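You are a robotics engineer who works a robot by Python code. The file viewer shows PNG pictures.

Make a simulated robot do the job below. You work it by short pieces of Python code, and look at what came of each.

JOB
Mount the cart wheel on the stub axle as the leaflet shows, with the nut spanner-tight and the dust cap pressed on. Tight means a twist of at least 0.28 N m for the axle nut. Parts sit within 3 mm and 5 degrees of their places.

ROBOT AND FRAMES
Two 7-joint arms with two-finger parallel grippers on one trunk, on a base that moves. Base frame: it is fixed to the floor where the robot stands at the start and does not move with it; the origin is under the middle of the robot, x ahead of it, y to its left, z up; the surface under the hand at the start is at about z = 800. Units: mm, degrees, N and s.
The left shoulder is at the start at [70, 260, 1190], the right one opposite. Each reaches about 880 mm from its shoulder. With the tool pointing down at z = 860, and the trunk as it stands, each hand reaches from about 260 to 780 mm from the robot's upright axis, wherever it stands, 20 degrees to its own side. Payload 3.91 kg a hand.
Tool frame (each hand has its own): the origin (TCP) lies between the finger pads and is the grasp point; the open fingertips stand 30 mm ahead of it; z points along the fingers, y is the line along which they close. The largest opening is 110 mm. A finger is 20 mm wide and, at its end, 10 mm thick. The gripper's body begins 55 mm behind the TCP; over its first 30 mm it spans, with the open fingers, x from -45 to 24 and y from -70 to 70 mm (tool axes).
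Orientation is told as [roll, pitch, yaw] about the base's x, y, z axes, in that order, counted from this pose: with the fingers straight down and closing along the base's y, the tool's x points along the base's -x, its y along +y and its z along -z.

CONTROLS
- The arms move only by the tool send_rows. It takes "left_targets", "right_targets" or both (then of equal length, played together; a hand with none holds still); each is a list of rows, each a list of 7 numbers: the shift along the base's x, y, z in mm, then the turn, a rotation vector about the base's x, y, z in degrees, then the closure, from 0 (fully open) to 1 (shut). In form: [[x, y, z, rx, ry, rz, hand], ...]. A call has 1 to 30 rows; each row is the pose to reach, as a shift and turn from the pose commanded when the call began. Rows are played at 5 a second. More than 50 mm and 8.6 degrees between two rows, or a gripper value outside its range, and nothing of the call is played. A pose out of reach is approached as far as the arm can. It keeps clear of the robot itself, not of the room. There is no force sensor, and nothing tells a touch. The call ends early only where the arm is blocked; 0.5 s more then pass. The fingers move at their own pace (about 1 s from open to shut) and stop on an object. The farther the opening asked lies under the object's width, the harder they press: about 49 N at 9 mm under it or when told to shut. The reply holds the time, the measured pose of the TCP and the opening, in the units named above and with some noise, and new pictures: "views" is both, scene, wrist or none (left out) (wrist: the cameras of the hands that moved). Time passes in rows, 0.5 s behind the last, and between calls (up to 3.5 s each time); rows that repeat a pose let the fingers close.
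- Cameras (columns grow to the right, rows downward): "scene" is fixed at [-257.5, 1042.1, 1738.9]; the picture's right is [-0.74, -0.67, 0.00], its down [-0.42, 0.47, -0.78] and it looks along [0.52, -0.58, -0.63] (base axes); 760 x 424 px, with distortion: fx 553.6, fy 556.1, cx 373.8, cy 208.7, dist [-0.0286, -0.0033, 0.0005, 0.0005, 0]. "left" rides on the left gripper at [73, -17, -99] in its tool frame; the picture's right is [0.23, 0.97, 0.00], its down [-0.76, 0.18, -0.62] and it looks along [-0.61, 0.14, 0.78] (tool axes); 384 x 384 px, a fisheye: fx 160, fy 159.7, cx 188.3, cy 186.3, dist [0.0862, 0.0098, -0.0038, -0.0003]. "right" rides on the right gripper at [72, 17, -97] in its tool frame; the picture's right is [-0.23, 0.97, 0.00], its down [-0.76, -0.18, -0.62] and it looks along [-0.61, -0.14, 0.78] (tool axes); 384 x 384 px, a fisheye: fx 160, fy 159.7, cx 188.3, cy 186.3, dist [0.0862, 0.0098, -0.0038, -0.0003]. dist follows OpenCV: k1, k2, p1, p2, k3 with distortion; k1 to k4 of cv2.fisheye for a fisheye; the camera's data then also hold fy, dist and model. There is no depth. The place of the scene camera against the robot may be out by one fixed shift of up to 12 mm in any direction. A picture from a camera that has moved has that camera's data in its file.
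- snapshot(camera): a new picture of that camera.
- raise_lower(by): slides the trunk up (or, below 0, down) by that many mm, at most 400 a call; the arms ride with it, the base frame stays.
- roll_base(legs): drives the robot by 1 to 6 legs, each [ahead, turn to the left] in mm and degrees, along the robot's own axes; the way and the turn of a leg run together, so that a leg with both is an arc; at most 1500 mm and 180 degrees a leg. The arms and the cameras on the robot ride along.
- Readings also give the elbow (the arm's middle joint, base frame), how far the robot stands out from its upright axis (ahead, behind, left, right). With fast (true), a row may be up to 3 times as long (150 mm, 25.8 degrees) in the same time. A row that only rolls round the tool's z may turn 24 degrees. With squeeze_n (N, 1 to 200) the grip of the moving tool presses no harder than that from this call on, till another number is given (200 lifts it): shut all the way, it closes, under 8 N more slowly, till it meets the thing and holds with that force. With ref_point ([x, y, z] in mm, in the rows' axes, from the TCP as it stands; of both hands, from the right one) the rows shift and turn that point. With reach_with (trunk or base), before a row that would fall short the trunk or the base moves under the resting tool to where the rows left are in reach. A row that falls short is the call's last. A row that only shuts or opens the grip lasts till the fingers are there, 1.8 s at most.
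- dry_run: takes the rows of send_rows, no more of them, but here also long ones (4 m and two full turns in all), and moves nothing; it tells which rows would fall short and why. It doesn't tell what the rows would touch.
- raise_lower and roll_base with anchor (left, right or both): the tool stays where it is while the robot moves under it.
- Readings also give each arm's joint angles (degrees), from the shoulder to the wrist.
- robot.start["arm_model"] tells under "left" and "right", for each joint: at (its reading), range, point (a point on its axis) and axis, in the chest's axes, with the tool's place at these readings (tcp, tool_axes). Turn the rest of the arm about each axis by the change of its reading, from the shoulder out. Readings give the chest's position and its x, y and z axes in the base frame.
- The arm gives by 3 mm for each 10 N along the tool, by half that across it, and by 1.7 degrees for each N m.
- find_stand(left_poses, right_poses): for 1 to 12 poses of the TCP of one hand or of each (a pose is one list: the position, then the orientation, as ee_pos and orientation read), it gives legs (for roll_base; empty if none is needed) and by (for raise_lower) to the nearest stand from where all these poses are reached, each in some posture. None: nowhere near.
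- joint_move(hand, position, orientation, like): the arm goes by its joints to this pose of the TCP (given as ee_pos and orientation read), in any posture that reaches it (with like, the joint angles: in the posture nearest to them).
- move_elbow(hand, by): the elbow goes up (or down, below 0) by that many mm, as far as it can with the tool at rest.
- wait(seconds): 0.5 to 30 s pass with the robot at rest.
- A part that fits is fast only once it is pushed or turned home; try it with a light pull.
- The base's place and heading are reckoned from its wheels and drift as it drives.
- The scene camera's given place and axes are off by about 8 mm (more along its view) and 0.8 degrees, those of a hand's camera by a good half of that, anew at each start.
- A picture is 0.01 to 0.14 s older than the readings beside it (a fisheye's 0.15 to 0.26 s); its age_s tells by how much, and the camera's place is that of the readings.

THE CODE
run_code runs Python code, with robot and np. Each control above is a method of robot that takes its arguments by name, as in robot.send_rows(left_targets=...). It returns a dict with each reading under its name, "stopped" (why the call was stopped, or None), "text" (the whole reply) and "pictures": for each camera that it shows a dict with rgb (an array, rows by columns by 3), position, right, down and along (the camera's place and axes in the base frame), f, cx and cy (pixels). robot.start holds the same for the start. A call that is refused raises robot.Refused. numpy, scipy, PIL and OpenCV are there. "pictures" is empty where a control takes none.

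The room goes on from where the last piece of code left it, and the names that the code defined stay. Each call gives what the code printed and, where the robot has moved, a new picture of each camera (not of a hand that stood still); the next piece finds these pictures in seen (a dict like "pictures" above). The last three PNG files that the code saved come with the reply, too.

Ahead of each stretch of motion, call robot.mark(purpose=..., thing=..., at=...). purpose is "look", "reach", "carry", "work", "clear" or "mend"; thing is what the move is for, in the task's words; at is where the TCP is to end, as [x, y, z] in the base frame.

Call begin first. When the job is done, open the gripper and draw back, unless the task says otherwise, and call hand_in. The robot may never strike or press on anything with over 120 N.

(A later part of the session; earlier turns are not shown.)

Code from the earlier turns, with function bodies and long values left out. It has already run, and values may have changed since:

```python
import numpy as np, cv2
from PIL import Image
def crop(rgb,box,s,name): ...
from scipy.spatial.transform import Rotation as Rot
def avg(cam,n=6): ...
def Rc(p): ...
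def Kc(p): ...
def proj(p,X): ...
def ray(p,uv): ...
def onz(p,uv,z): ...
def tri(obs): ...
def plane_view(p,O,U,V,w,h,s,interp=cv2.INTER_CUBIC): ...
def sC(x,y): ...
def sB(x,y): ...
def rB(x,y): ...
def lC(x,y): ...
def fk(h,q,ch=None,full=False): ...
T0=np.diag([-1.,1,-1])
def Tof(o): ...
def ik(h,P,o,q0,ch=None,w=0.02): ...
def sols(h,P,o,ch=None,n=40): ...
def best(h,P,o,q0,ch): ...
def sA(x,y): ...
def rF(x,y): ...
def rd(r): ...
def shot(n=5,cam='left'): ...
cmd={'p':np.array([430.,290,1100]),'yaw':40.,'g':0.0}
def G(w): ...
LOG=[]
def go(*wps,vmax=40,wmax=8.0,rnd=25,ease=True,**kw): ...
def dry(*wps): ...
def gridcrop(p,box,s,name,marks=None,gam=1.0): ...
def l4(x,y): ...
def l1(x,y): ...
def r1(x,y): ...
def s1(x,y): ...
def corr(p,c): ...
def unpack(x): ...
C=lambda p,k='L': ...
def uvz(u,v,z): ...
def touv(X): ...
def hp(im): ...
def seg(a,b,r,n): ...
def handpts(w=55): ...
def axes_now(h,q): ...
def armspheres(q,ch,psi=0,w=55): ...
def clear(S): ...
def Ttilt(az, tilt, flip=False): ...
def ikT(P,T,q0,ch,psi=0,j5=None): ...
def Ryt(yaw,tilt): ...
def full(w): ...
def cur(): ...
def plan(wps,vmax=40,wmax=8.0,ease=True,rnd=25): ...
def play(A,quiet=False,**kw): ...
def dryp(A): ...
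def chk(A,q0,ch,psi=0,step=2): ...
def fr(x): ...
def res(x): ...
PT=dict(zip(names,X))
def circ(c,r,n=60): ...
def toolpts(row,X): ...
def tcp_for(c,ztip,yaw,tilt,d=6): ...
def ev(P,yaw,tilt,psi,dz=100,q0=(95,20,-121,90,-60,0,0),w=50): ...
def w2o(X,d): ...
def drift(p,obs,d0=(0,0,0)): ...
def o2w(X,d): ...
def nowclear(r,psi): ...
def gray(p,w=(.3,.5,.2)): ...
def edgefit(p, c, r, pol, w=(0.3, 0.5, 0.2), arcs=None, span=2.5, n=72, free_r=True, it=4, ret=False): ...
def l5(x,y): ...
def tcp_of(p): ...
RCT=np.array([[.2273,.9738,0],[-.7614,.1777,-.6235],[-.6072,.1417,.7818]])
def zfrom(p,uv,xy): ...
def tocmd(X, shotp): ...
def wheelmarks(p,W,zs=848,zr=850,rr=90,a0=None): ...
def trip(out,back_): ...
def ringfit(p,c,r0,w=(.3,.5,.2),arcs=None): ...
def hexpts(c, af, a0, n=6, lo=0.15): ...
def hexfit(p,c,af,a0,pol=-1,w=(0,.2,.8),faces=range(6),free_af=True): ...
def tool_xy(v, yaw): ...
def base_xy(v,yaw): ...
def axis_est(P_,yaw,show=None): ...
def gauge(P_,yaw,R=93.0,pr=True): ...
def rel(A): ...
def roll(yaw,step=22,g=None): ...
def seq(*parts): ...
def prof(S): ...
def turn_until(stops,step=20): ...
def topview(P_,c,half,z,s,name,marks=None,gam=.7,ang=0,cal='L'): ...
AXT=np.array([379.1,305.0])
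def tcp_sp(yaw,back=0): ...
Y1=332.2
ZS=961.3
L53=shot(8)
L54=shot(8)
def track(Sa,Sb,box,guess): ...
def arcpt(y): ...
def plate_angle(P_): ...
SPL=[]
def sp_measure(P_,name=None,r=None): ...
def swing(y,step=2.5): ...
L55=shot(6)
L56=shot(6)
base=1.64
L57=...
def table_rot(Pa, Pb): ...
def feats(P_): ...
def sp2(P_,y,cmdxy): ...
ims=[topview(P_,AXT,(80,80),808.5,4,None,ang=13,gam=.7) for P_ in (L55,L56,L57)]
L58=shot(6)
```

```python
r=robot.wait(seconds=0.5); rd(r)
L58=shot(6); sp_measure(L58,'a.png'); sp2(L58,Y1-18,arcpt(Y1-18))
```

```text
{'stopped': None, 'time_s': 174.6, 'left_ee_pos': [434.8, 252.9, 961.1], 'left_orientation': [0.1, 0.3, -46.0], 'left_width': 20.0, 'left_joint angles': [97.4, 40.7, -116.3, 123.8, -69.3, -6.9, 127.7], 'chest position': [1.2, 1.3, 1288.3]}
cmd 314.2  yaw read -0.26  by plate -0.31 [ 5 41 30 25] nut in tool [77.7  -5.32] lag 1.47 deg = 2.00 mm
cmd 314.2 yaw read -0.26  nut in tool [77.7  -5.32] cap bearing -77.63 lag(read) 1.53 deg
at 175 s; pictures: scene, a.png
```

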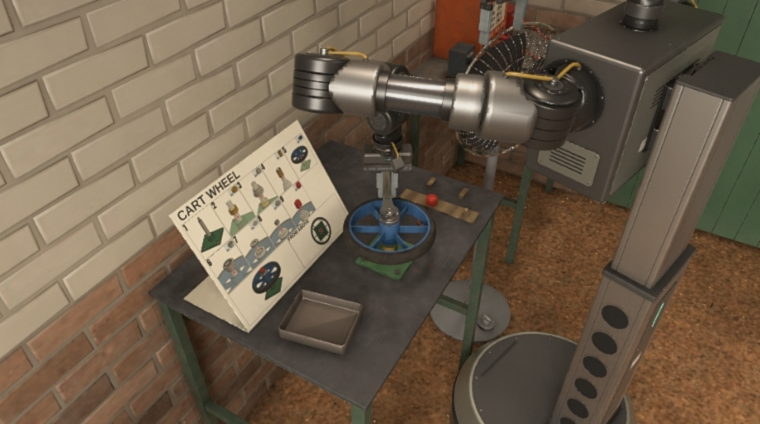

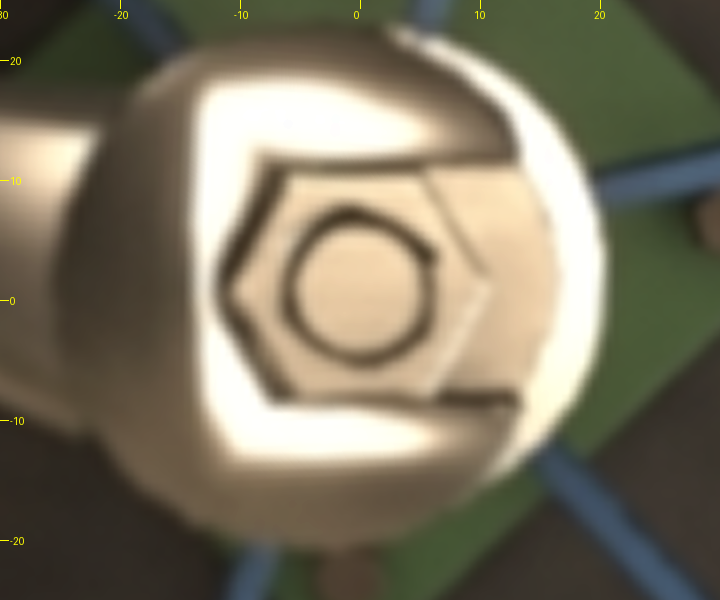

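```python
def swing(y,step=3.0):
    y0=cmd['yaw']; n=max(1,int(np.ceil(abs(y-y0)/step)))
    ys=list(np.linspace(y0,y+.25*np.sign(y0-y),n+1)[1:])+[y,y]
    return play([(*arcpt(v),ZS,v,1,0) for v in ys])
base=1.6
for k,y in enumerate((Y1-27,Y1-36,Y1-45,Y1-54)):
    r=swing(y); L59=shot(6); sp_measure(L59,'abc'[k%3]+'.png')
    if SPL[-1][-1]-base>.45: break
```

```text
cmd [426.54 242.79 961.3  305.2    1.     0.  ] | got [426.8, 245.6, 961.3] [0.1, 0.0, -54.5] w 20.0 q [97.2, 39.9, -116.0, 125.8, -69.4, -7.8, 121.7] ch 1288.3 None []
cmd 305.2  yaw read +0.22  by plate +0.29 [ 5 41 32 22] nut in tool [77.59 -5.42] lag 2.15 deg = 2.92 mm
at 176 s; pictures: scene, left, a.png
```

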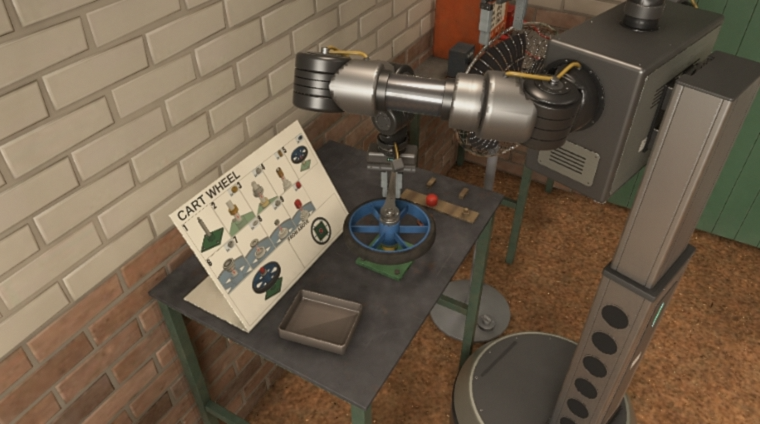

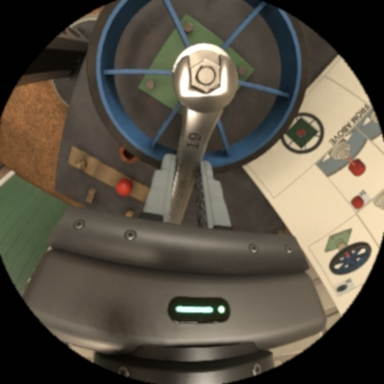

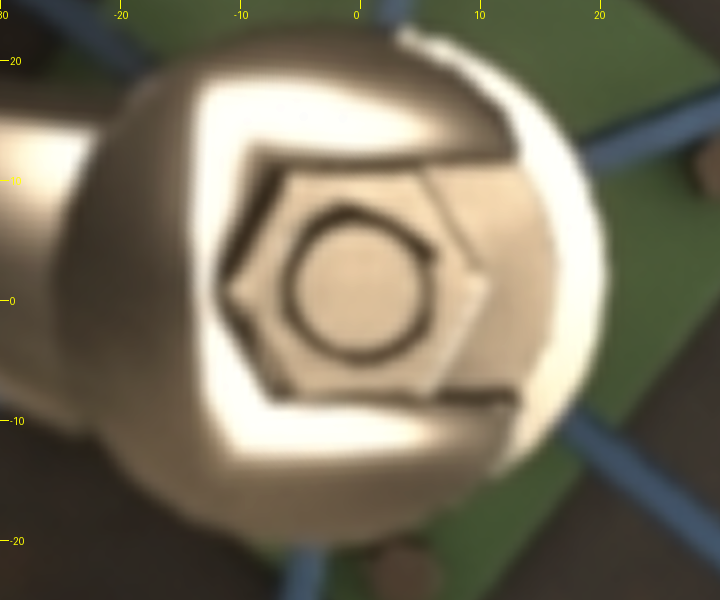

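```python
for k,y in enumerate((Y1-33,Y1-39,Y1-45)):
    r=swing(y,2.5); L60=shot(6); sp_measure(L60,'abc'[k%3]+'.png')
    if SPL[-1][-1]-base>1.0: break
```

```text
cmd [419.78 238.17 961.3  299.2    1.     0.  ] | got [419.4, 239.6, 961.1] [0.3, 0.2, -60.8] w 20.0 q [97.0, 39.0, -115.8, 127.4, -69.8, -8.5, 117.9] ch 1287.8 None []
cmd 299.2  yaw read +0.05  by plate +0.21 [ 6 40 31 22] nut in tool [77.64 -5.54] lag 2.16 deg = 2.94 mm
cmd [412.57 234.29 961.3  293.2    1.     0.  ] | got [412.7, 237.2, 960.8] [0.0, 0.2, -66.5] w 20.0 q [96.7, 38.6, -115.7, 128.6, -70.0, -9.1, 113.9] ch 1288.8 None []
cmd 293.2  yaw read +0.33  by plate +0.51 [ 6 41 30 22] nut in tool [77.61 -5.63] lag 2.53 deg = 3.44 mm
cmd [405.   231.18 961.3  287.2    1.     0.  ] | got [406.9, 235.0, 961.5] [0.0, 0.0, -72.4] w 20.0 q [96.9, 38.0, -116.1, 130.2, -69.7, -9.8, 110.0] ch 1288.8 None []
cmd 287.2  yaw read +0.47  by plate +0.58 [ 7 41 30 21] nut in tool [80.38 -3.47] lag 0.92 deg = 1.29 mm
at 179 s; pictures: scene, left, a.png, b.png, c.png
```

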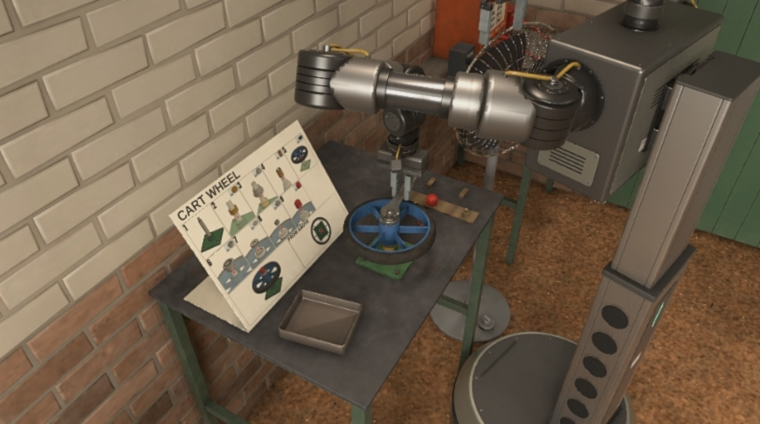

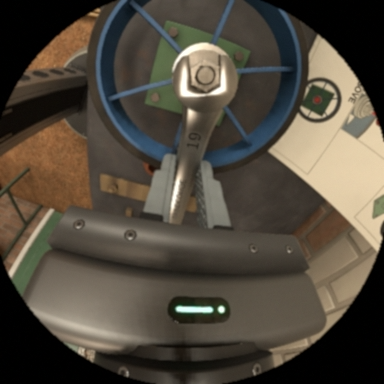

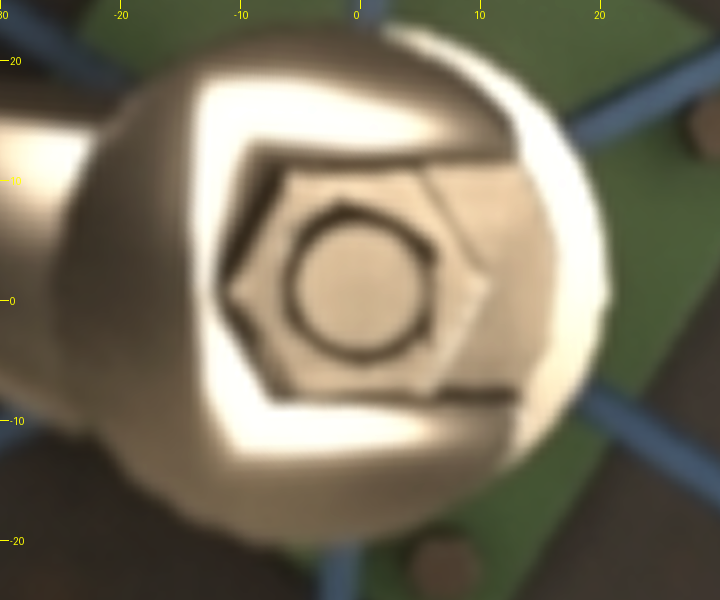

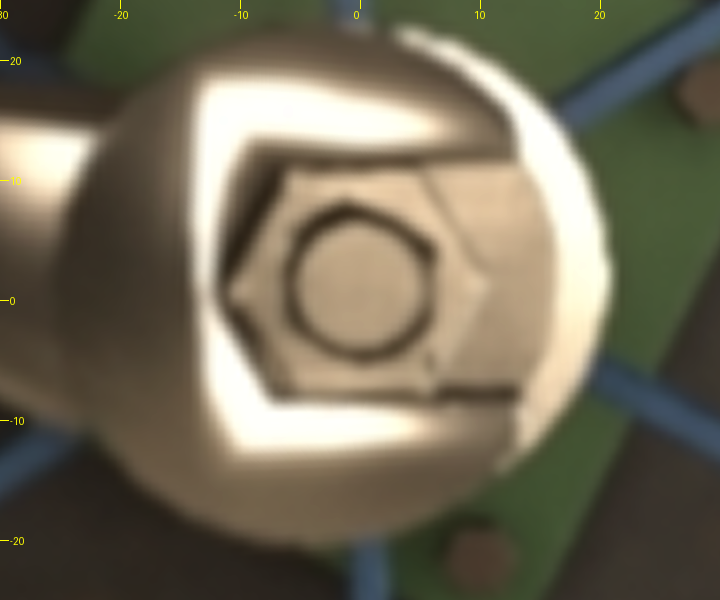

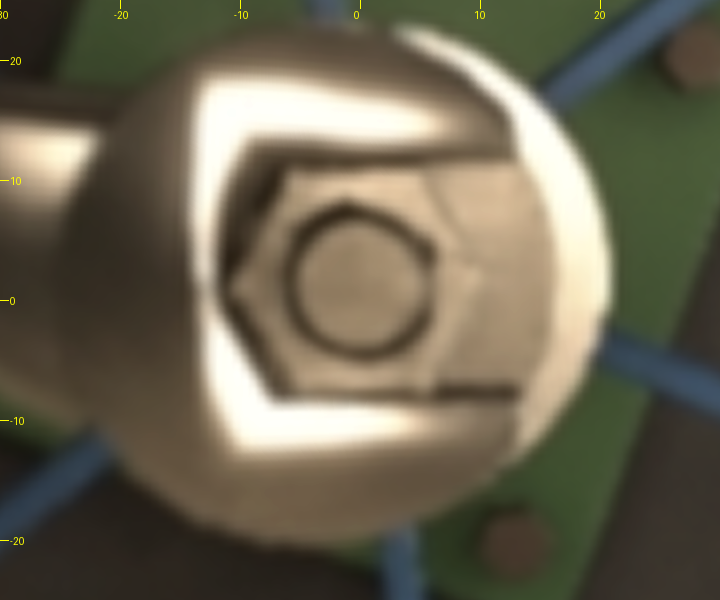

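```python
import inspect
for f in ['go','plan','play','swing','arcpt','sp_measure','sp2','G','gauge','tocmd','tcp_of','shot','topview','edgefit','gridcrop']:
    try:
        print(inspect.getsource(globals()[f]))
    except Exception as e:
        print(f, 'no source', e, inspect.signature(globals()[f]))
print(cmd)
print(PT)
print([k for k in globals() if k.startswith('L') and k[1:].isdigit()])
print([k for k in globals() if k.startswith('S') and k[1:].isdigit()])
try:
    print(sp2(L60,287.2,arcpt(287.2)))
except Exception as e:
    print(e)
```

```text
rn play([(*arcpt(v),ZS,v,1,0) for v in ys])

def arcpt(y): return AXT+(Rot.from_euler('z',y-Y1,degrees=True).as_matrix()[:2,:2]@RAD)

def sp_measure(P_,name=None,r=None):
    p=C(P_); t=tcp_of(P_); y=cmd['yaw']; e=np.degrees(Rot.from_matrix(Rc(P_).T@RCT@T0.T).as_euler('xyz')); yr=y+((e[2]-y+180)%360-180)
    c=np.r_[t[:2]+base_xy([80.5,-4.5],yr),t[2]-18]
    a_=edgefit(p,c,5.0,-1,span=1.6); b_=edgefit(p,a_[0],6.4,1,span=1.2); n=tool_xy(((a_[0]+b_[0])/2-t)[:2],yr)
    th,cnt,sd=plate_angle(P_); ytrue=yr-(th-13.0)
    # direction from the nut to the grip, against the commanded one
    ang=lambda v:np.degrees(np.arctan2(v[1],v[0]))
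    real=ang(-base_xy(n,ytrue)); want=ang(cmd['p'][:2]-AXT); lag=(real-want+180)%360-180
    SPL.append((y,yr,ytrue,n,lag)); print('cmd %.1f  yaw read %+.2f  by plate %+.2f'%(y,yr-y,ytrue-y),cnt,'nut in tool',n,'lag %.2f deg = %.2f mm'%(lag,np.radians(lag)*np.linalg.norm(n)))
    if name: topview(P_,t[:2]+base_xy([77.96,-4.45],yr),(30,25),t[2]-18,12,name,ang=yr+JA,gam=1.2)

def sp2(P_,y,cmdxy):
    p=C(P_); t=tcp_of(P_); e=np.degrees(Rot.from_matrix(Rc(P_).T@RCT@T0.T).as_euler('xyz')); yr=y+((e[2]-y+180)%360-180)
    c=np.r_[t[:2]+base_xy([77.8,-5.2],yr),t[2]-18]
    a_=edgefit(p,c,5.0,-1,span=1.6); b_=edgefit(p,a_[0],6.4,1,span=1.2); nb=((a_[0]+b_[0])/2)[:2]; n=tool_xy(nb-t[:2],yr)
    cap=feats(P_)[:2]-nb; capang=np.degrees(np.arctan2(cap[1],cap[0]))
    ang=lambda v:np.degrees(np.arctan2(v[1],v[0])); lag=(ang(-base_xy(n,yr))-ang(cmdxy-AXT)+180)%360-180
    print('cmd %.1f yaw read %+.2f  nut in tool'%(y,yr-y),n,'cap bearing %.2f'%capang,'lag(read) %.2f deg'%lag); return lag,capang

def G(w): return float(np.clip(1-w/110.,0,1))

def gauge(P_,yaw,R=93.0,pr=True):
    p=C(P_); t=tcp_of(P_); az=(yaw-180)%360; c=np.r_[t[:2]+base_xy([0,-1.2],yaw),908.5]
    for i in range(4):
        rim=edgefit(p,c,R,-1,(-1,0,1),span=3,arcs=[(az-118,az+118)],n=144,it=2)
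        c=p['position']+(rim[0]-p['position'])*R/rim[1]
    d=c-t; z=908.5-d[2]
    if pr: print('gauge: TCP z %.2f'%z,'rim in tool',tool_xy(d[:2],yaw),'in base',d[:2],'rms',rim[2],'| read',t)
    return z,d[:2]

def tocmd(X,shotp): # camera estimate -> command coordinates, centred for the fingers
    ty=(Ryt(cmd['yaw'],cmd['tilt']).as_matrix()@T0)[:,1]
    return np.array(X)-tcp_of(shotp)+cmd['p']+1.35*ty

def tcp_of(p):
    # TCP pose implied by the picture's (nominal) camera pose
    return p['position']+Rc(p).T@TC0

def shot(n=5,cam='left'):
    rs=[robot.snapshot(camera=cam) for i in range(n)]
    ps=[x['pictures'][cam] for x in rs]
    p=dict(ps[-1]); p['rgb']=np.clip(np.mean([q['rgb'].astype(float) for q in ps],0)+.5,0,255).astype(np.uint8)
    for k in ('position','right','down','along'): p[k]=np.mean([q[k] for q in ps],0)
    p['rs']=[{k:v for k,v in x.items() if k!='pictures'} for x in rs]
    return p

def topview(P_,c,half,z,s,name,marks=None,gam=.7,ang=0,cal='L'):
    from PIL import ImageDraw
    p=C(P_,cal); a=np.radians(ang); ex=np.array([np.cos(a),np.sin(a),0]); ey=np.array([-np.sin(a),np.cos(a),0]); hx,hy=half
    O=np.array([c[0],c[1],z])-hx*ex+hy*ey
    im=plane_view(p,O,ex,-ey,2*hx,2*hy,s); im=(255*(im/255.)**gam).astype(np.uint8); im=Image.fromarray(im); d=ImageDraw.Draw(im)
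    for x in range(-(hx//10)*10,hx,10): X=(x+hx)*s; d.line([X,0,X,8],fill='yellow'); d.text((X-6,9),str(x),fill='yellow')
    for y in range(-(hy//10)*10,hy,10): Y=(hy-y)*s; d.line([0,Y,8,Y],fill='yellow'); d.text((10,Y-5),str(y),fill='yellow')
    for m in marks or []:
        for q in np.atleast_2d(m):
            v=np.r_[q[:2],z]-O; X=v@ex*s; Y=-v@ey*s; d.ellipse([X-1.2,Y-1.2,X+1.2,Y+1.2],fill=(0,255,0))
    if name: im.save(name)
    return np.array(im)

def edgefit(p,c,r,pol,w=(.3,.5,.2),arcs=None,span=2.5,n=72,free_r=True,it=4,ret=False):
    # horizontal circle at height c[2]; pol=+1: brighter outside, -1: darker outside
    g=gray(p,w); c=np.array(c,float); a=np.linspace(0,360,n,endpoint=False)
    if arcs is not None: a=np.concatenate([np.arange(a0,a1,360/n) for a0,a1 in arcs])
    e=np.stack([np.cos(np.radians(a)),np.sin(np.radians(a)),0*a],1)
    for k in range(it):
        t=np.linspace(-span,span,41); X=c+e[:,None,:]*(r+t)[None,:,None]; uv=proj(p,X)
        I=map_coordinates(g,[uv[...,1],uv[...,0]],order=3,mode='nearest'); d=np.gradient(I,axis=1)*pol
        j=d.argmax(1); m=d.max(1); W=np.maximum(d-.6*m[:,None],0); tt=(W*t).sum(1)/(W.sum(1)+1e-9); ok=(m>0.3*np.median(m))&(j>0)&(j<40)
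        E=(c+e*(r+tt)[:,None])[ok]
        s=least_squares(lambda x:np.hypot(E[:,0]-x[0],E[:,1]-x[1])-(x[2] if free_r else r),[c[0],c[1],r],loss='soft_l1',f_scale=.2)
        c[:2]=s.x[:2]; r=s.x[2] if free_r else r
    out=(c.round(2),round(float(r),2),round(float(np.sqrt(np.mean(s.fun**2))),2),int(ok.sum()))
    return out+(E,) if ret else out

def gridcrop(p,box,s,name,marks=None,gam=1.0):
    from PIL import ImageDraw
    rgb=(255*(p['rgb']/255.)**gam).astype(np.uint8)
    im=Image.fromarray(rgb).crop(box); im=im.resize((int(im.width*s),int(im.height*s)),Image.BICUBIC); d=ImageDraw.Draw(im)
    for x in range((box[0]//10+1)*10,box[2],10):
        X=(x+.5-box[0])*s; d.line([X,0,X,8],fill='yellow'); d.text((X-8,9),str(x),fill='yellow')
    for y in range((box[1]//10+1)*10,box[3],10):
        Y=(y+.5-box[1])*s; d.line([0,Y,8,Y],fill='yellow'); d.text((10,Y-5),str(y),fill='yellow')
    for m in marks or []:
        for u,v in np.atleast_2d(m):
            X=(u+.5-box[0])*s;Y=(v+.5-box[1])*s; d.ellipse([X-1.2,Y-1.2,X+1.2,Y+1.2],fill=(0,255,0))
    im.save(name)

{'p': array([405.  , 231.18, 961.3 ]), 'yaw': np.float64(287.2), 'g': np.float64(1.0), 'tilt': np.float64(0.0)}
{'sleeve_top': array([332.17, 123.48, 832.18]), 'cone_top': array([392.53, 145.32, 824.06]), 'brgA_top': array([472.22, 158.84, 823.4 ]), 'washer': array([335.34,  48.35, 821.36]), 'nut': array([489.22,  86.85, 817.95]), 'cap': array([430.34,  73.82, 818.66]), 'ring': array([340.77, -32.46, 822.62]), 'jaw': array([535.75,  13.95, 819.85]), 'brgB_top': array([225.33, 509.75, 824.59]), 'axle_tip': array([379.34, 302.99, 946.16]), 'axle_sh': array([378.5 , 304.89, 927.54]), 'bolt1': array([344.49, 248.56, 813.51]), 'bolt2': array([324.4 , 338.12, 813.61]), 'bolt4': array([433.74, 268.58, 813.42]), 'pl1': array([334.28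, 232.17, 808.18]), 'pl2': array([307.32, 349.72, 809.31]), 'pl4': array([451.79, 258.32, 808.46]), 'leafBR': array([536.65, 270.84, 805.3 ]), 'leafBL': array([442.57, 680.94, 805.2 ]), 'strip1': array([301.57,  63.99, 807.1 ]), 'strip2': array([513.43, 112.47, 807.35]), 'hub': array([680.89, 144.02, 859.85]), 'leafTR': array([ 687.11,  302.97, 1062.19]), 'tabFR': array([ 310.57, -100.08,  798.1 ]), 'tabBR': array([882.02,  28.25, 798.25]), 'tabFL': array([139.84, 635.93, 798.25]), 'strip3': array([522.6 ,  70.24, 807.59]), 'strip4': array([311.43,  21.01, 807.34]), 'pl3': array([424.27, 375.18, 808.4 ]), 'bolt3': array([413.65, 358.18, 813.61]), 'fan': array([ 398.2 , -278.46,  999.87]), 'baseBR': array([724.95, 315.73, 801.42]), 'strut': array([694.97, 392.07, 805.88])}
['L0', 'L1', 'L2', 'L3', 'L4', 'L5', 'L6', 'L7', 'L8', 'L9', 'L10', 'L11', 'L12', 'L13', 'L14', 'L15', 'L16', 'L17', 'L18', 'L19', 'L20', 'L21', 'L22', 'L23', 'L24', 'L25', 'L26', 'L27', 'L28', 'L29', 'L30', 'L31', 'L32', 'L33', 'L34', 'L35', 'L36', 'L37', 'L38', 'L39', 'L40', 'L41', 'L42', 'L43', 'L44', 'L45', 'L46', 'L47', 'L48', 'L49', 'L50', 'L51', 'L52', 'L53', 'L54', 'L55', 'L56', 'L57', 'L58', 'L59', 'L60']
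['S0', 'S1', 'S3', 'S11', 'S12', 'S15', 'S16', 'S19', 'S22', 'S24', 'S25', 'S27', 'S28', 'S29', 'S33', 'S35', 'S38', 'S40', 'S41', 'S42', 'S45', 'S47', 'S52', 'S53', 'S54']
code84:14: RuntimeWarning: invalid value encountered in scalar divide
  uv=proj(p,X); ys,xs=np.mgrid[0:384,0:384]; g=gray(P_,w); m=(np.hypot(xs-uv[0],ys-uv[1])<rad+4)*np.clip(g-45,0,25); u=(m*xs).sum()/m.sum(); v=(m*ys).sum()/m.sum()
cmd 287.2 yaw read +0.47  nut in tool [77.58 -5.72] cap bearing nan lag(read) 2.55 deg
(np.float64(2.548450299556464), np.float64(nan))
at 179 s; pictures: none, as the robot has not moved
```

```python
L61=shot(6,'left'); S61=shot(4,'scene')
Image.fromarray(L61['rgb']).resize((1152,1152),Image.BICUBIC).save('l61.png')
Image.fromarray(S61['rgb']).resize((1520,848),Image.BICUBIC).save('s61.png')
for r in L61['rs']: print({k:v for k,v in r.items() if k not in('text',)})
```

```text
{'stopped': None, 'taken': ''}
{'stopped': None, 'taken': ''}
{'stopped': None, 'taken': ''}
{'stopped': None, 'taken': ''}
{'stopped': None, 'taken': ''}
{'stopped': None, 'taken': ''}
at 179 s; pictures: l61.png, s61.png
```

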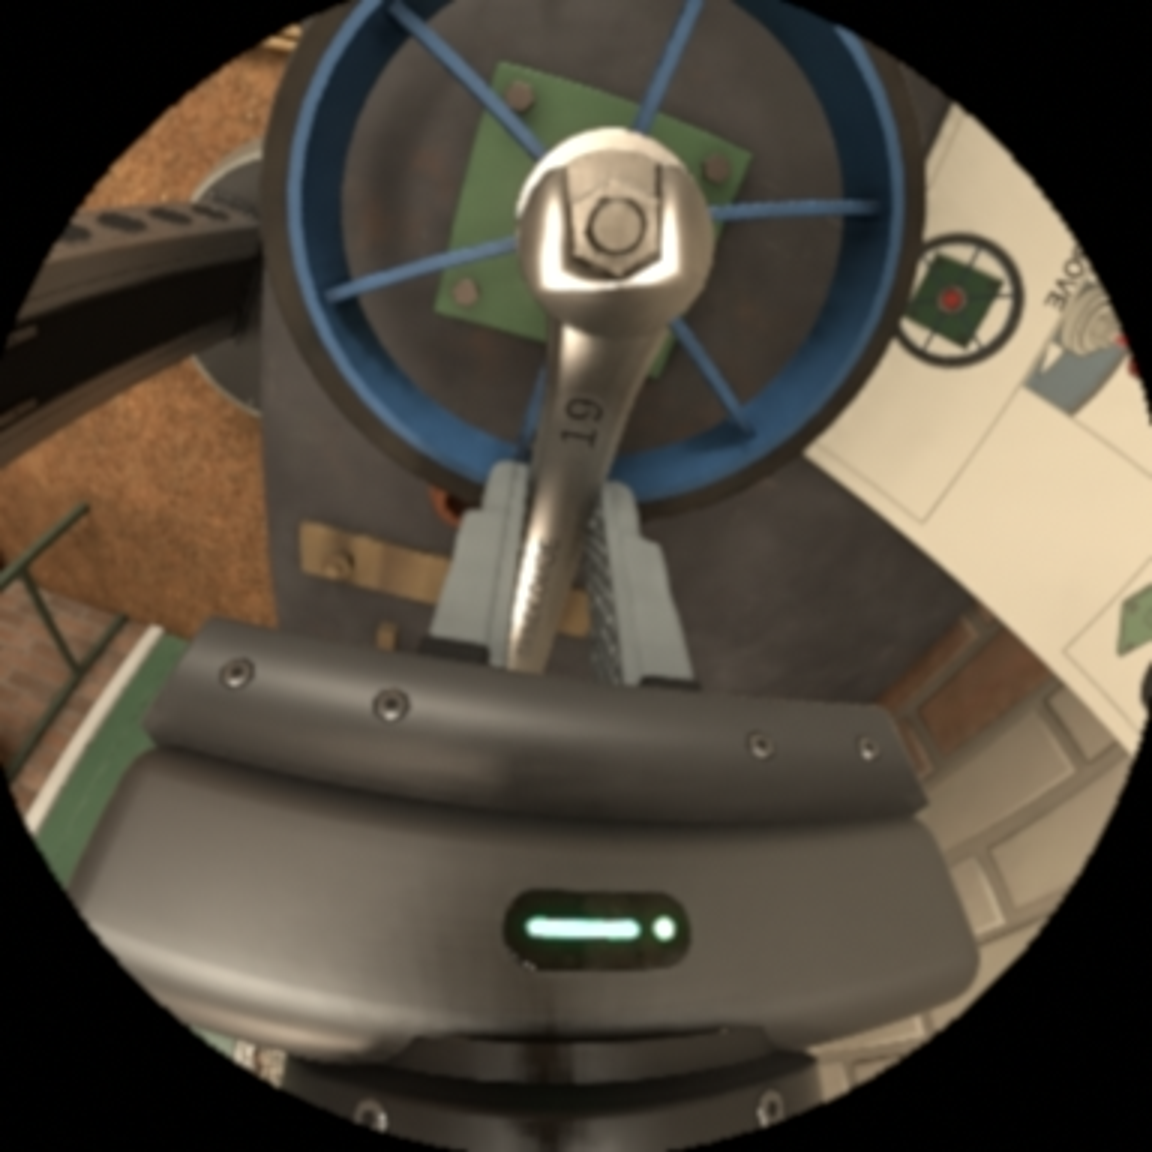

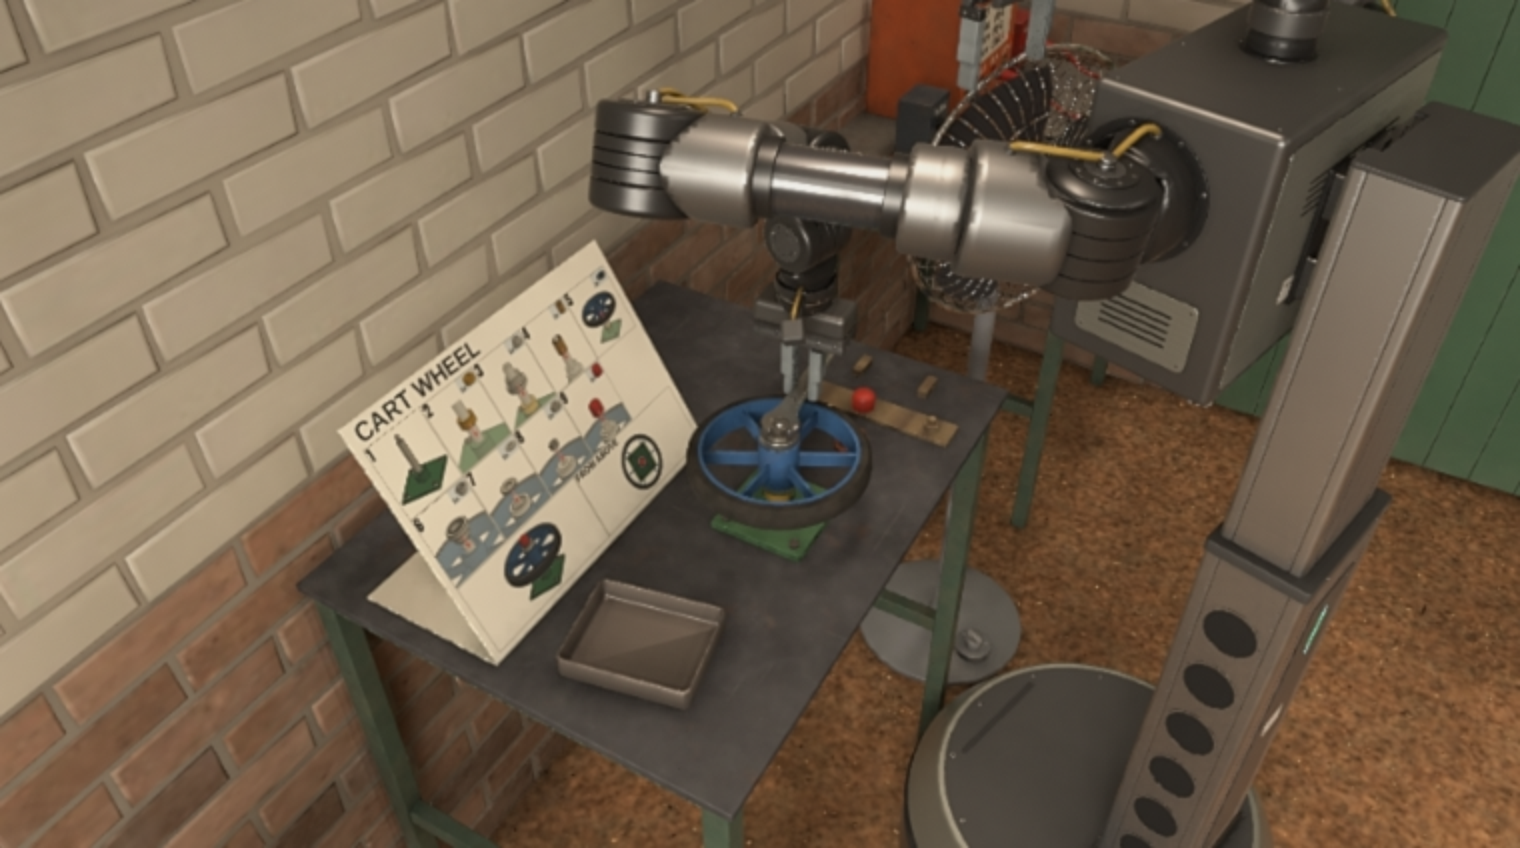

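```python
for nm in ['L51','L52','L53','L54','L55','L56','L57','L58','L59','L60','L61']:
    P_=globals()[nm]; t=tcp_of(P_); e=np.degrees(Rot.from_matrix(Rc(P_).T@RCT@T0.T).as_euler('xyz')); y=e[2]%360
    ys=np.array([332.2,328.7,322.2,314.2,305.2,299.2,293.2,287.2]); yc=ys[np.argmin(abs(ys-y))]
    c=arcpt(yc); r=(c-AXT)/np.linalg.norm(c-AXT); tg=np.array([-r[1],r[0]])
    d=t[:2]-c
    print(nm,len(P_['rs']),'yaw cmd',yc,'read %+.2f'%(y-yc),'rp',e[:2].round(2),'d',d.round(2),'radial %.2f  tang(ccw) %.2f'%(d@r,d@tg),'z %.2f'%(t[2]-ZS))
for c,r in LOG[-14:]:
    print(c.round(1),r['left_ee_pos'],r['left_orientation'],r['left_width'],r['left_joint angles'])
```

```text
L51 8 yaw cmd 287.2 read -94.14 rp [0.35 0.04] d [  55.54 -234.31] radial 239.48  tang(ccw) -25.15 z -124.55
L52 8 yaw cmd 332.2 read -0.07 rp [0.47 0.29] d [19.81 -4.06] radial 19.61  tang(ccw) 4.92 z 12.68
L53 8 yaw cmd 332.2 read -0.16 rp [0.54 0.19] d [20.78 -5.14] radial 20.96  tang(ccw) 4.37 z -0.08
L54 8 yaw cmd 332.2 read -0.35 rp [0.65 0.05] d [-1.57 -1.04] radial -0.97  tang(ccw) -1.62 z -0.86
L55 6 yaw cmd 328.7 read +0.00 rp [0.07 0.59] d [-0.22  2.17] radial -1.25  tang(ccw) 1.79 z -0.53
L56 6 yaw cmd 322.2 read +0.01 rp [0.16 0.5 ] d [-1.26  1.46] radial -1.87  tang(ccw) 0.45 z -1.28
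L57 6 yaw cmd 314.2 read -0.14 rp [0.14 0.3 ] d [-0.99  2.22] radial -2.25  tang(ccw) 0.93 z 0.57
L58 6 yaw cmd 314.2 read -0.26 rp [0.11 0.34] d [-1.06  2.1 ] radial -2.22  tang(ccw) 0.79 z 0.51
L59 6 yaw cmd 305.2 read +0.22 rp [0.02 0.11] d [0.14 2.04] radial -1.54  tang(ccw) 1.35 z -0.23
L60 6 yaw cmd 287.2 read +0.47 rp [0.09 0.06] d [1.07 0.76] radial -0.36  tang(ccw) 1.26 z 0.16
L61 6 yaw cmd 287.2 read +0.47 rp [0.09 0.06] d [1.07 0.76] radial -0.36  tang(ccw) 1.26 z 0.16
[379.1 305.1 969.3  99.    1.    0. ] [377.1, 307.1, 969.6] [0.2, 0.2, 99.1] 19.8 [98.9, 52.2, -118.2, 135.6, -71.0, -10.9, -87.7]
[379.1 305.1 969.3  99.    0.7   0. ] [376.5, 306.8, 969.9] [0.2, 0.2, 99.0] 35.9 [98.9, 52.2, -118.2, 135.6, -71.0, -10.8, -87.7]
[461.3  -2.7 862.  193.4   0.6   0. ] [460.1, -2.0, 860.8] [0.1, 0.1, -166.5] 39.8 [81.2, 0.8, -112.2, 88.3, -67.3, -8.3, 14.0]
[462.3  -4.9 837.  193.2   1.    0. ] [461.6, -4.0, 837.0] [0.3, 0.0, -166.9] 19.9 [78.6, 0.2, -113.6, 84.8, -65.2, -9.5, 11.2]
[471.9 266.5 974.  332.2   1.    0. ] [469.8, 268.1, 973.6] [0.5, 0.2, -27.9] 20.0 [99.4, 41.9, -115.4, 117.0, -70.3, -2.5, 138.3]
[471.7 265.6 961.3 332.2   1.    0. ] [471.1, 266.2, 959.7] [0.5, 0.2, -27.9] 20.0 [97.6, 41.5, -115.7, 116.0, -69.5, -3.9, 137.8]
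[449.6 271.1 961.3 332.2   1.    0. ] [449.5, 273.6, 961.4] [0.5, 0.0, -28.1] 20.0 [97.6, 43.5, -115.6, 121.0, -70.1, -5.9, 140.3]
[447.4 266.9 961.3 328.7   1.    0. ] [447.4, 269.6, 960.8] [0.1, 0.4, -31.2] 20.0 [97.4, 43.0, -115.5, 121.1, -70.1, -5.4, 137.8]
[442.7 259.4 961.3 322.2   1.    0. ] [441.7, 261.2, 960.1] [0.2, 0.3, -37.9] 20.0 [97.3, 42.0, -115.3, 122.4, -70.3, -6.1, 133.4]
[435.7 251.  961.3 314.2   1.    0. ] [434.9, 253.0, 961.2] [0.1, 0.3, -45.9] 20.0 [97.4, 40.7, -116.3, 123.8, -69.3, -7.0, 127.8]
[426.5 242.8 961.3 305.2   1.    0. ] [426.8, 245.6, 961.3] [0.1, 0.0, -54.5] 20.0 [97.2, 39.9, -116.0, 125.8, -69.4, -7.8, 121.7]
[419.8 238.2 961.3 299.2   1.    0. ] [419.4, 239.6, 961.1] [0.3, 0.2, -60.8] 20.0 [97.0, 39.0, -115.8, 127.4, -69.8, -8.5, 117.9]
[412.6 234.3 961.3 293.2   1.    0. ] [412.7, 237.2, 960.8] [0.0, 0.2, -66.5] 20.0 [96.7, 38.6, -115.7, 128.6, -70.0, -9.1, 113.9]
[405.  231.2 961.3 287.2   1.    0. ] [406.9, 235.0, 961.5] [0.0, 0.0, -72.4] 20.0 [96.9, 38.0, -116.1, 130.2, -69.7, -9.8, 110.0]
at 179 s; pictures: none, as the robot has not moved
```

```python
robot.mark(purpose='work',thing='axle nut',at=[*arcpt(277.2).round(1),ZS])
r=swing(277.2)
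L62=shot(6,'left')
def sp3(P_,y):
    p=C(P_); t=tcp_of(P_); e=np.degrees(Rot.from_matrix(Rc(P_).T@RCT@T0.T).as_euler('xyz')); yr=y+((e[2]-y+180)%360-180)
    c=np.r_[t[:2]+base_xy([77.6,-5.7],yr),t[2]-18]
    a_=edgefit(p,c,5.0,-1,span=1.6); b_=edgefit(p,a_[0],6.4,1,span=1.2); nb=((a_[0]+b_[0])/2)[:2]; n=tool_xy(nb-t[:2],yr)
    th,cnt,sd=plate_angle(P_); ytrue=yr-(th-13.0)
    ang=lambda v:np.degrees(np.arctan2(v[1],v[0])); cx=arcpt(y)
    lag=(ang(-base_xy(n,yr))-ang(cx-AXT)+180)%360-180; lag2=(ang(-base_xy(n,ytrue))-ang(cx-AXT)+180)%360-180
    rr=(cx-AXT)/np.linalg.norm(cx-AXT); tg=np.array([-rr[1],rr[0]]); d=t[:2]-cx-np.array([-1.2,1.6])
    print('cmd %.1f yaw read %+.2f plate %+.2f nut in tool'%(y,yr-y,ytrue-y),n,'lag %.2f / %.2f deg'%(lag,lag2),'tang give %.2f'%(d@tg))
sp3(L61,287.2); sp3(L62,277.2)
Image.fromarray(L62['rgb']).crop((120,20,290,190)).resize((1020,1020),Image.BICUBIC).save('l62.png')
```

```text
cmd [391.78 227.8  961.3  277.2    1.     0.  ] | got [392.3, 229.8, 961.3] [0.3, 0.0, -82.3] w 20.0 q [96.5, 37.4, -116.0, 133.1, -70.3, -11.2, 103.3] ch 1288.8 None []
cmd 287.2 yaw read +0.47 plate +0.52 nut in tool [77.59 -5.73] lag 2.56 / 2.61 deg tang give 1.87
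cmd 277.2 yaw read +0.39 plate +0.55 nut in tool [77.67 -5.95] lag 2.64 / 2.80 deg tang give 1.43
at 181 s; pictures: scene, left, l62.png
```

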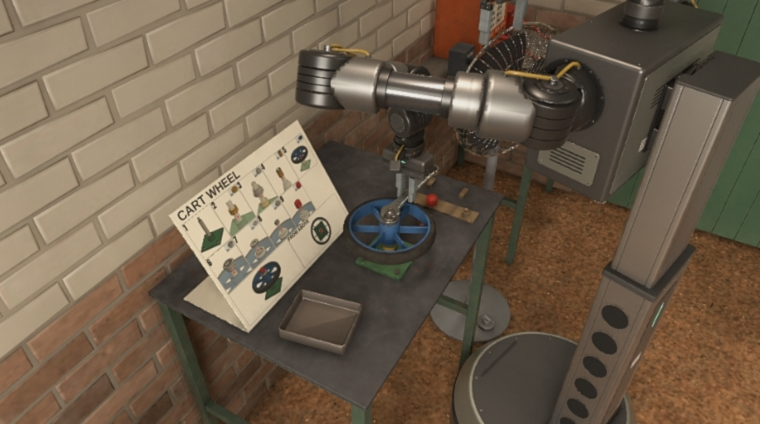

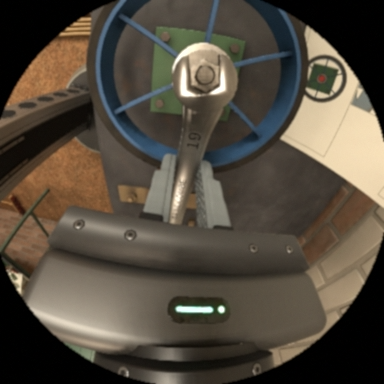

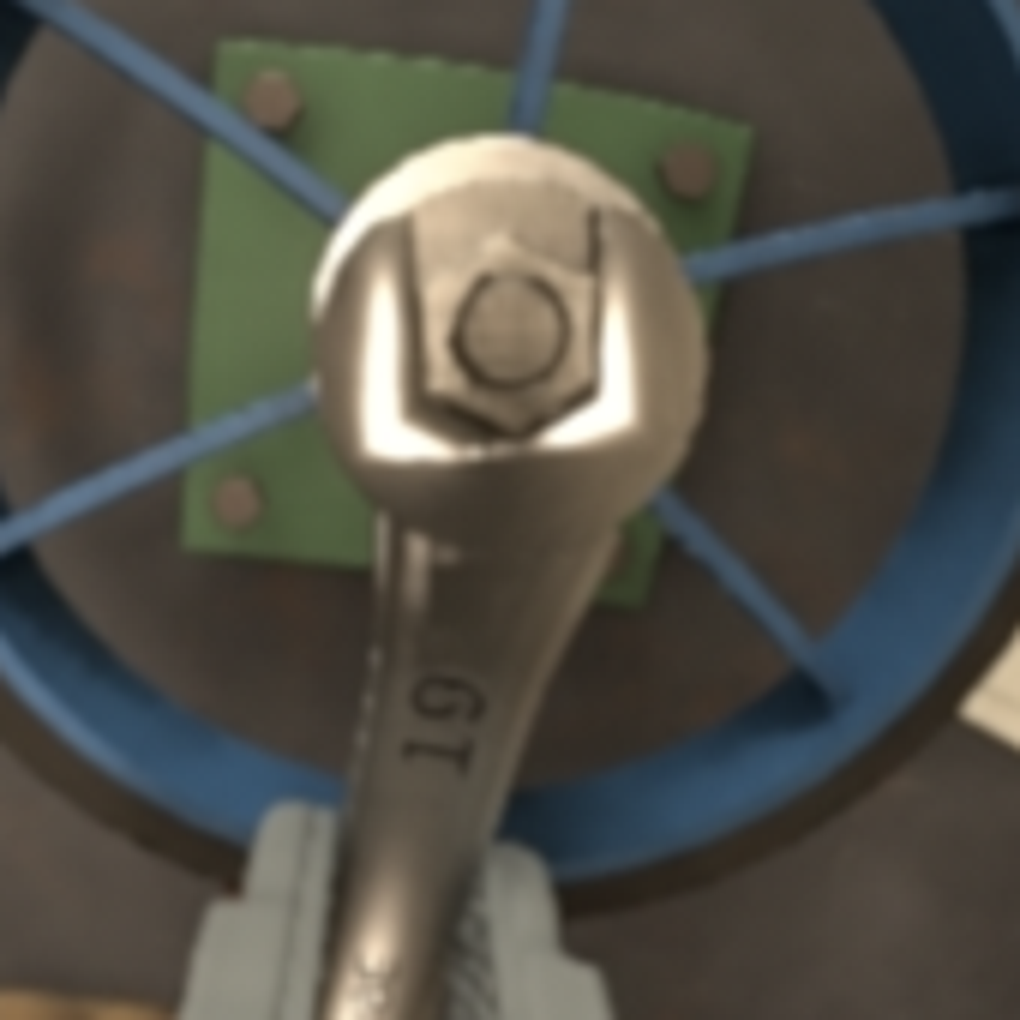

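```python
robot.mark(purpose='work',thing='axle nut',at=[*arcpt(279.2).round(1),ZS])
r=play([(*arcpt(v),ZS,v,1,0) for v in (278.4,279.2,279.2)])
L63=shot(6,'left')
sp3(L62,277.2); sp3(L63,279.2)
a=Image.fromarray(L62['rgb']).crop((165,35,245,115)).resize((640,640),Image.BICUBIC); b=Image.fromarray(L63['rgb']).crop((165,35,245,115)).resize((640,640),Image.BICUBIC)
im=Image.new('RGB',(1280,640)); im.paste(a,(0,0)); im.paste(b,(640,0)); im.save('l63.png')
```

```text
cmd [394.47 228.29 961.3  279.2    1.     0.  ] | got [393.3, 229.5, 960.8] [0.3, 0.2, -81.2] w 20.0 q [96.4, 37.3, -115.9, 132.7, -70.4, -11.2, 104.3] ch 1288.8 None []
cmd 277.2 yaw read +0.39 plate +0.55 nut in tool [77.67 -5.95] lag 2.64 / 2.80 deg tang give 1.43
cmd 279.2 yaw read -0.37 plate -0.87 nut in tool [77.86 -5.87] lag 1.81 / 1.31 deg tang give 1.15
at 181 s; pictures: scene, l63.png
```

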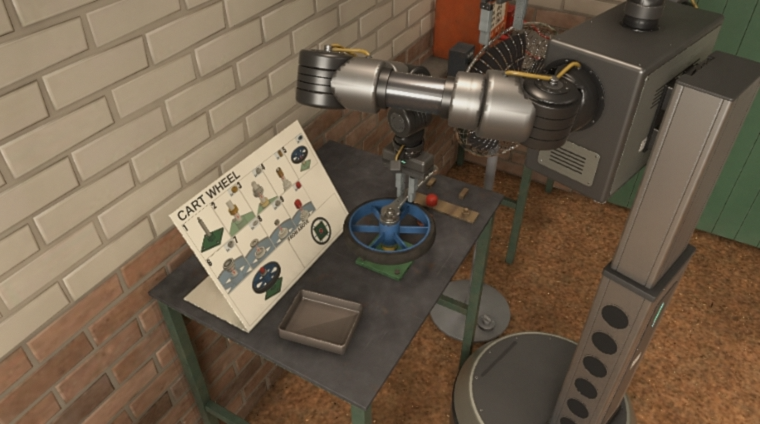

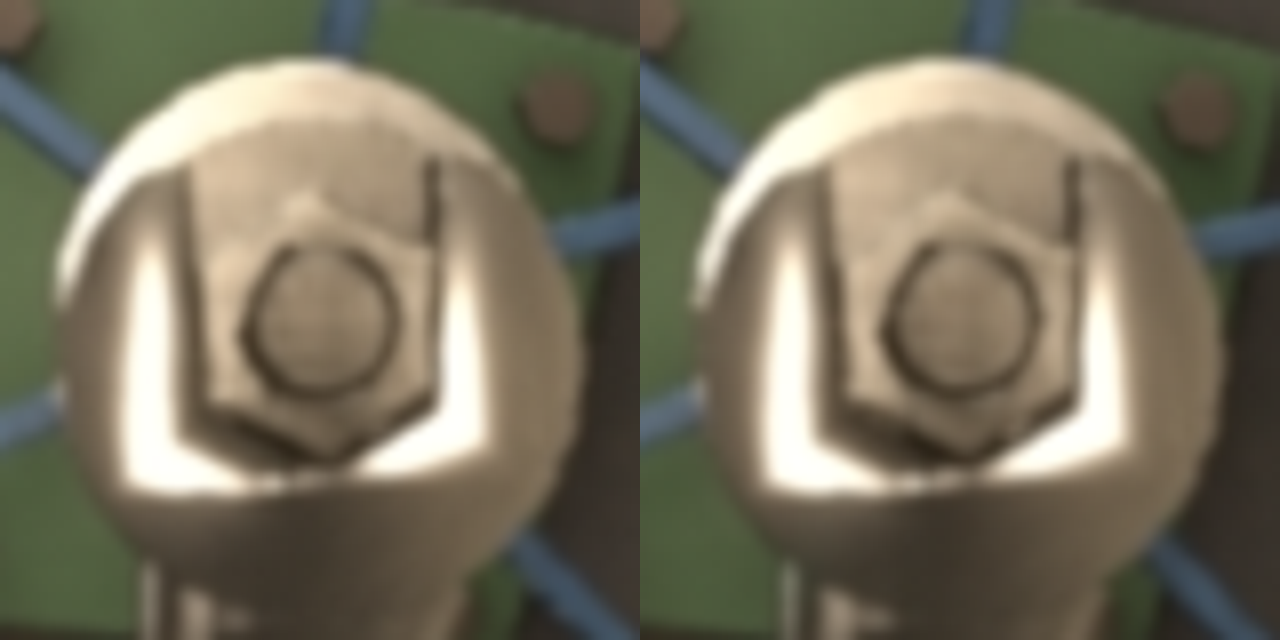

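```python
L64=shot(8,'left'); sp3(L64,279.2)
import cv2
def reg(A,B,box,mask=None,mode=cv2.MOTION_EUCLIDEAN):
    x0,y0,x1,y1=box
    a=cv2.GaussianBlur(A['rgb'].astype(np.float32).mean(2),(0,0),.7); b=cv2.GaussianBlur(B['rgb'].astype(np.float32).mean(2),(0,0),.7)
    W=np.array([[1,0,x0],[0,1,y0]],np.float32)
    cc,W=cv2.findTransformECC(a[y0:y1,x0:x1].copy(),b,W,mode,(3,200,1e-6),None,1)
    c=np.array([(x1-x0)/2,(y1-y0)/2,1]); d=W@c-np.array([(x0+x1)/2,(y0+y1)/2])
    return d.round(2),round(float(np.degrees(np.arctan2(W[1,0],W[0,0]))),2),round(cc,3)
for nm in ['L55','L56','L58','L59','L60','L62','L63','L64']:
    B=globals()[nm]; out=[]
    for box in [(187,62,222,92),(186,128,202,152),(157,172,170,205),(208,180,222,210),(110,225,150,245)]:
        try: out.append(reg(L62,B,box,mode=cv2.MOTION_TRANSLATION)[0])
        except Exception as e: out.append(None)
    print(nm,'nut',out[0],'19',out[1],'fL',out[2],'fR',out[3],'body',out[4])
ims=[Image.fromarray(globals()[nm]['rgb']).crop((165,35,245,115)).resize((400,400),Image.BICUBIC) for nm in ['L55','L56','L58','L59','L60','L64']]
im=Image.new('RGB',(1200,800))
for i,a in enumerate(ims): im.paste(a,((i%3)*400,(i//3)*400))
im.save('cmp.png')
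for c,r in LOG[-40:-16]:
    print(c.round(1),r['left_ee_pos'],r['left_orientation'],r['left_width'])
```

```text
cmd 279.2 yaw read -0.37 plate -0.86 nut in tool [77.86 -5.87] lag 1.81 / 1.32 deg tang give 1.15
L55 nut [1.63 0.22] 19 None fL None fR None body [ 0.56 -0.42]
L56 nut [1.52 0.21] 19 [22.19 11.38] fL None fR None body [ 0.47 -0.38]
L58 nut [1.42 0.14] 19 [15.73 20.31] fL [ 0.26 -0.11] fR [ 1.05 -0.1 ] body [ 0.33 -0.37]
L59 nut [1.21 0.28] 19 None fL [ 0.3  -0.04] fR [ 0.72 -0.2 ] body [ 0.23 -0.32]
L60 nut [0.44 0.2 ] 19 [0.63 0.5 ] fL [-0.05 -0.24] fR [0.26 0.04] body [ 0.12 -0.12]
L62 nut [0. 0.] 19 [0. 0.] fL [0. 0.] fR [0. 0.] body [0. 0.]
L63 nut [ 0.03 -0.17] 19 [-0.08  0.01] fL [ 0.03 -0.49] fR [0.04 0.05] body [-0.01 -0.05]
L64 nut [ 0.04 -0.16] 19 [-0.06  0.02] fL [ 0.04 -0.44] fR [0.04 0.05] body [ 0.03 -0.05]
[379.1 305.1 969.2 347.    1.    0. ] [379.1, 306.2, 968.3] [0.2, 0.0, -12.9] 19.0
[379.1 305.1 968.6 227.    1.    0. ] [378.2, 305.9, 969.0] [0.2, 0.3, -133.4] 19.1
[379.1 305.1 968.6 185.    1.    0. ] [378.2, 306.2, 968.9] [0.6, 0.3, -175.0] 19.1
[379.1 305.1 968.6 143.    1.    0. ] [378.4, 306.1, 968.9] [0.2, 0.1, 143.0] 19.1
[379.1 305.1 968.6 101.    1.    0. ] [378.6, 306.1, 968.7] [0.4, 0.1, 100.8] 19.1
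[379.1 305.1 968.6  59.    1.    0. ] [378.6, 306.1, 968.7] [0.2, 0.3, 58.6] 19.1
[379.1 305.1 968.6  24.    1.    0. ] [379.1, 306.3, 966.8] [0.2, 0.5, 23.8] 19.1
[379.1 305.1 968.6  24.    0.7   0. ] [378.8, 306.4, 967.1] [0.1, 0.5, 23.9] 31.1
[379.1 305.1 968.3 324.    0.7   0. ] [378.6, 306.5, 966.7] [0.4, 0.2, -36.0] 31.1
[379.1 305.1 968.3 324.    1.    0. ] [379.5, 306.8, 967.7] [0.3, 0.1, -36.1] 18.8
[379.1 305.1 968.3 279.    1.    0. ] [379.4, 306.9, 967.6] [0.5, 0.3, -81.4] 18.9
[379.1 305.1 968.3 234.    1.    0. ] [379.6, 307.0, 967.4] [0.3, 0.1, -126.1] 18.9
[379.1 305.1 968.3 189.    1.    0. ] [379.6, 307.0, 967.3] [0.3, 0.3, -171.1] 18.9
[379.1 305.1 968.3 144.    1.    0. ] [379.6, 306.9, 967.2] [0.1, 0.3, 144.0] 18.9
[379.1 305.1 968.3  99.    1.    0. ] [377.7, 306.6, 966.9] [0.2, 0.3, 98.7] 18.9
[379.1 305.1 968.3  54.    1.    0. ] [377.8, 306.6, 966.7] [0.2, 0.5, 53.6] 18.9
[379.1 305.1 968.3  24.    1.    0. ] [377.7, 306.5, 966.8] [0.2, 0.3, 23.9] 18.9
[379.1 305.1 968.3  24.    0.7   0. ] [378.0, 307.4, 968.2] [0.2, 0.3, 23.9] 30.8
[379.1 305.1 969.3 324.    0.7   0. ] [378.9, 306.6, 968.4] [0.3, 0.2, -36.0] 30.8
[379.1 305.1 969.3 324.    1.    0. ] [378.7, 306.5, 968.5] [0.1, 0.2, -36.1] 18.6
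[379.1 305.1 969.3 279.    1.    0. ] [378.4, 306.4, 968.3] [0.3, 0.2, -80.9] 18.9
[379.1 305.1 969.3 234.    1.    0. ] [376.8, 307.1, 969.7] [0.3, 0.2, -126.1] 18.9
[379.1 305.1 969.3 189.    1.    0. ] [376.9, 307.4, 969.5] [0.4, -0.2, -171.0] 18.9
[379.1 305.1 969.3 144.    1.    0. ] [377.0, 307.6, 969.4] [0.4, 0.3, 144.0] 18.9
at 181 s; pictures: cmp.png
```

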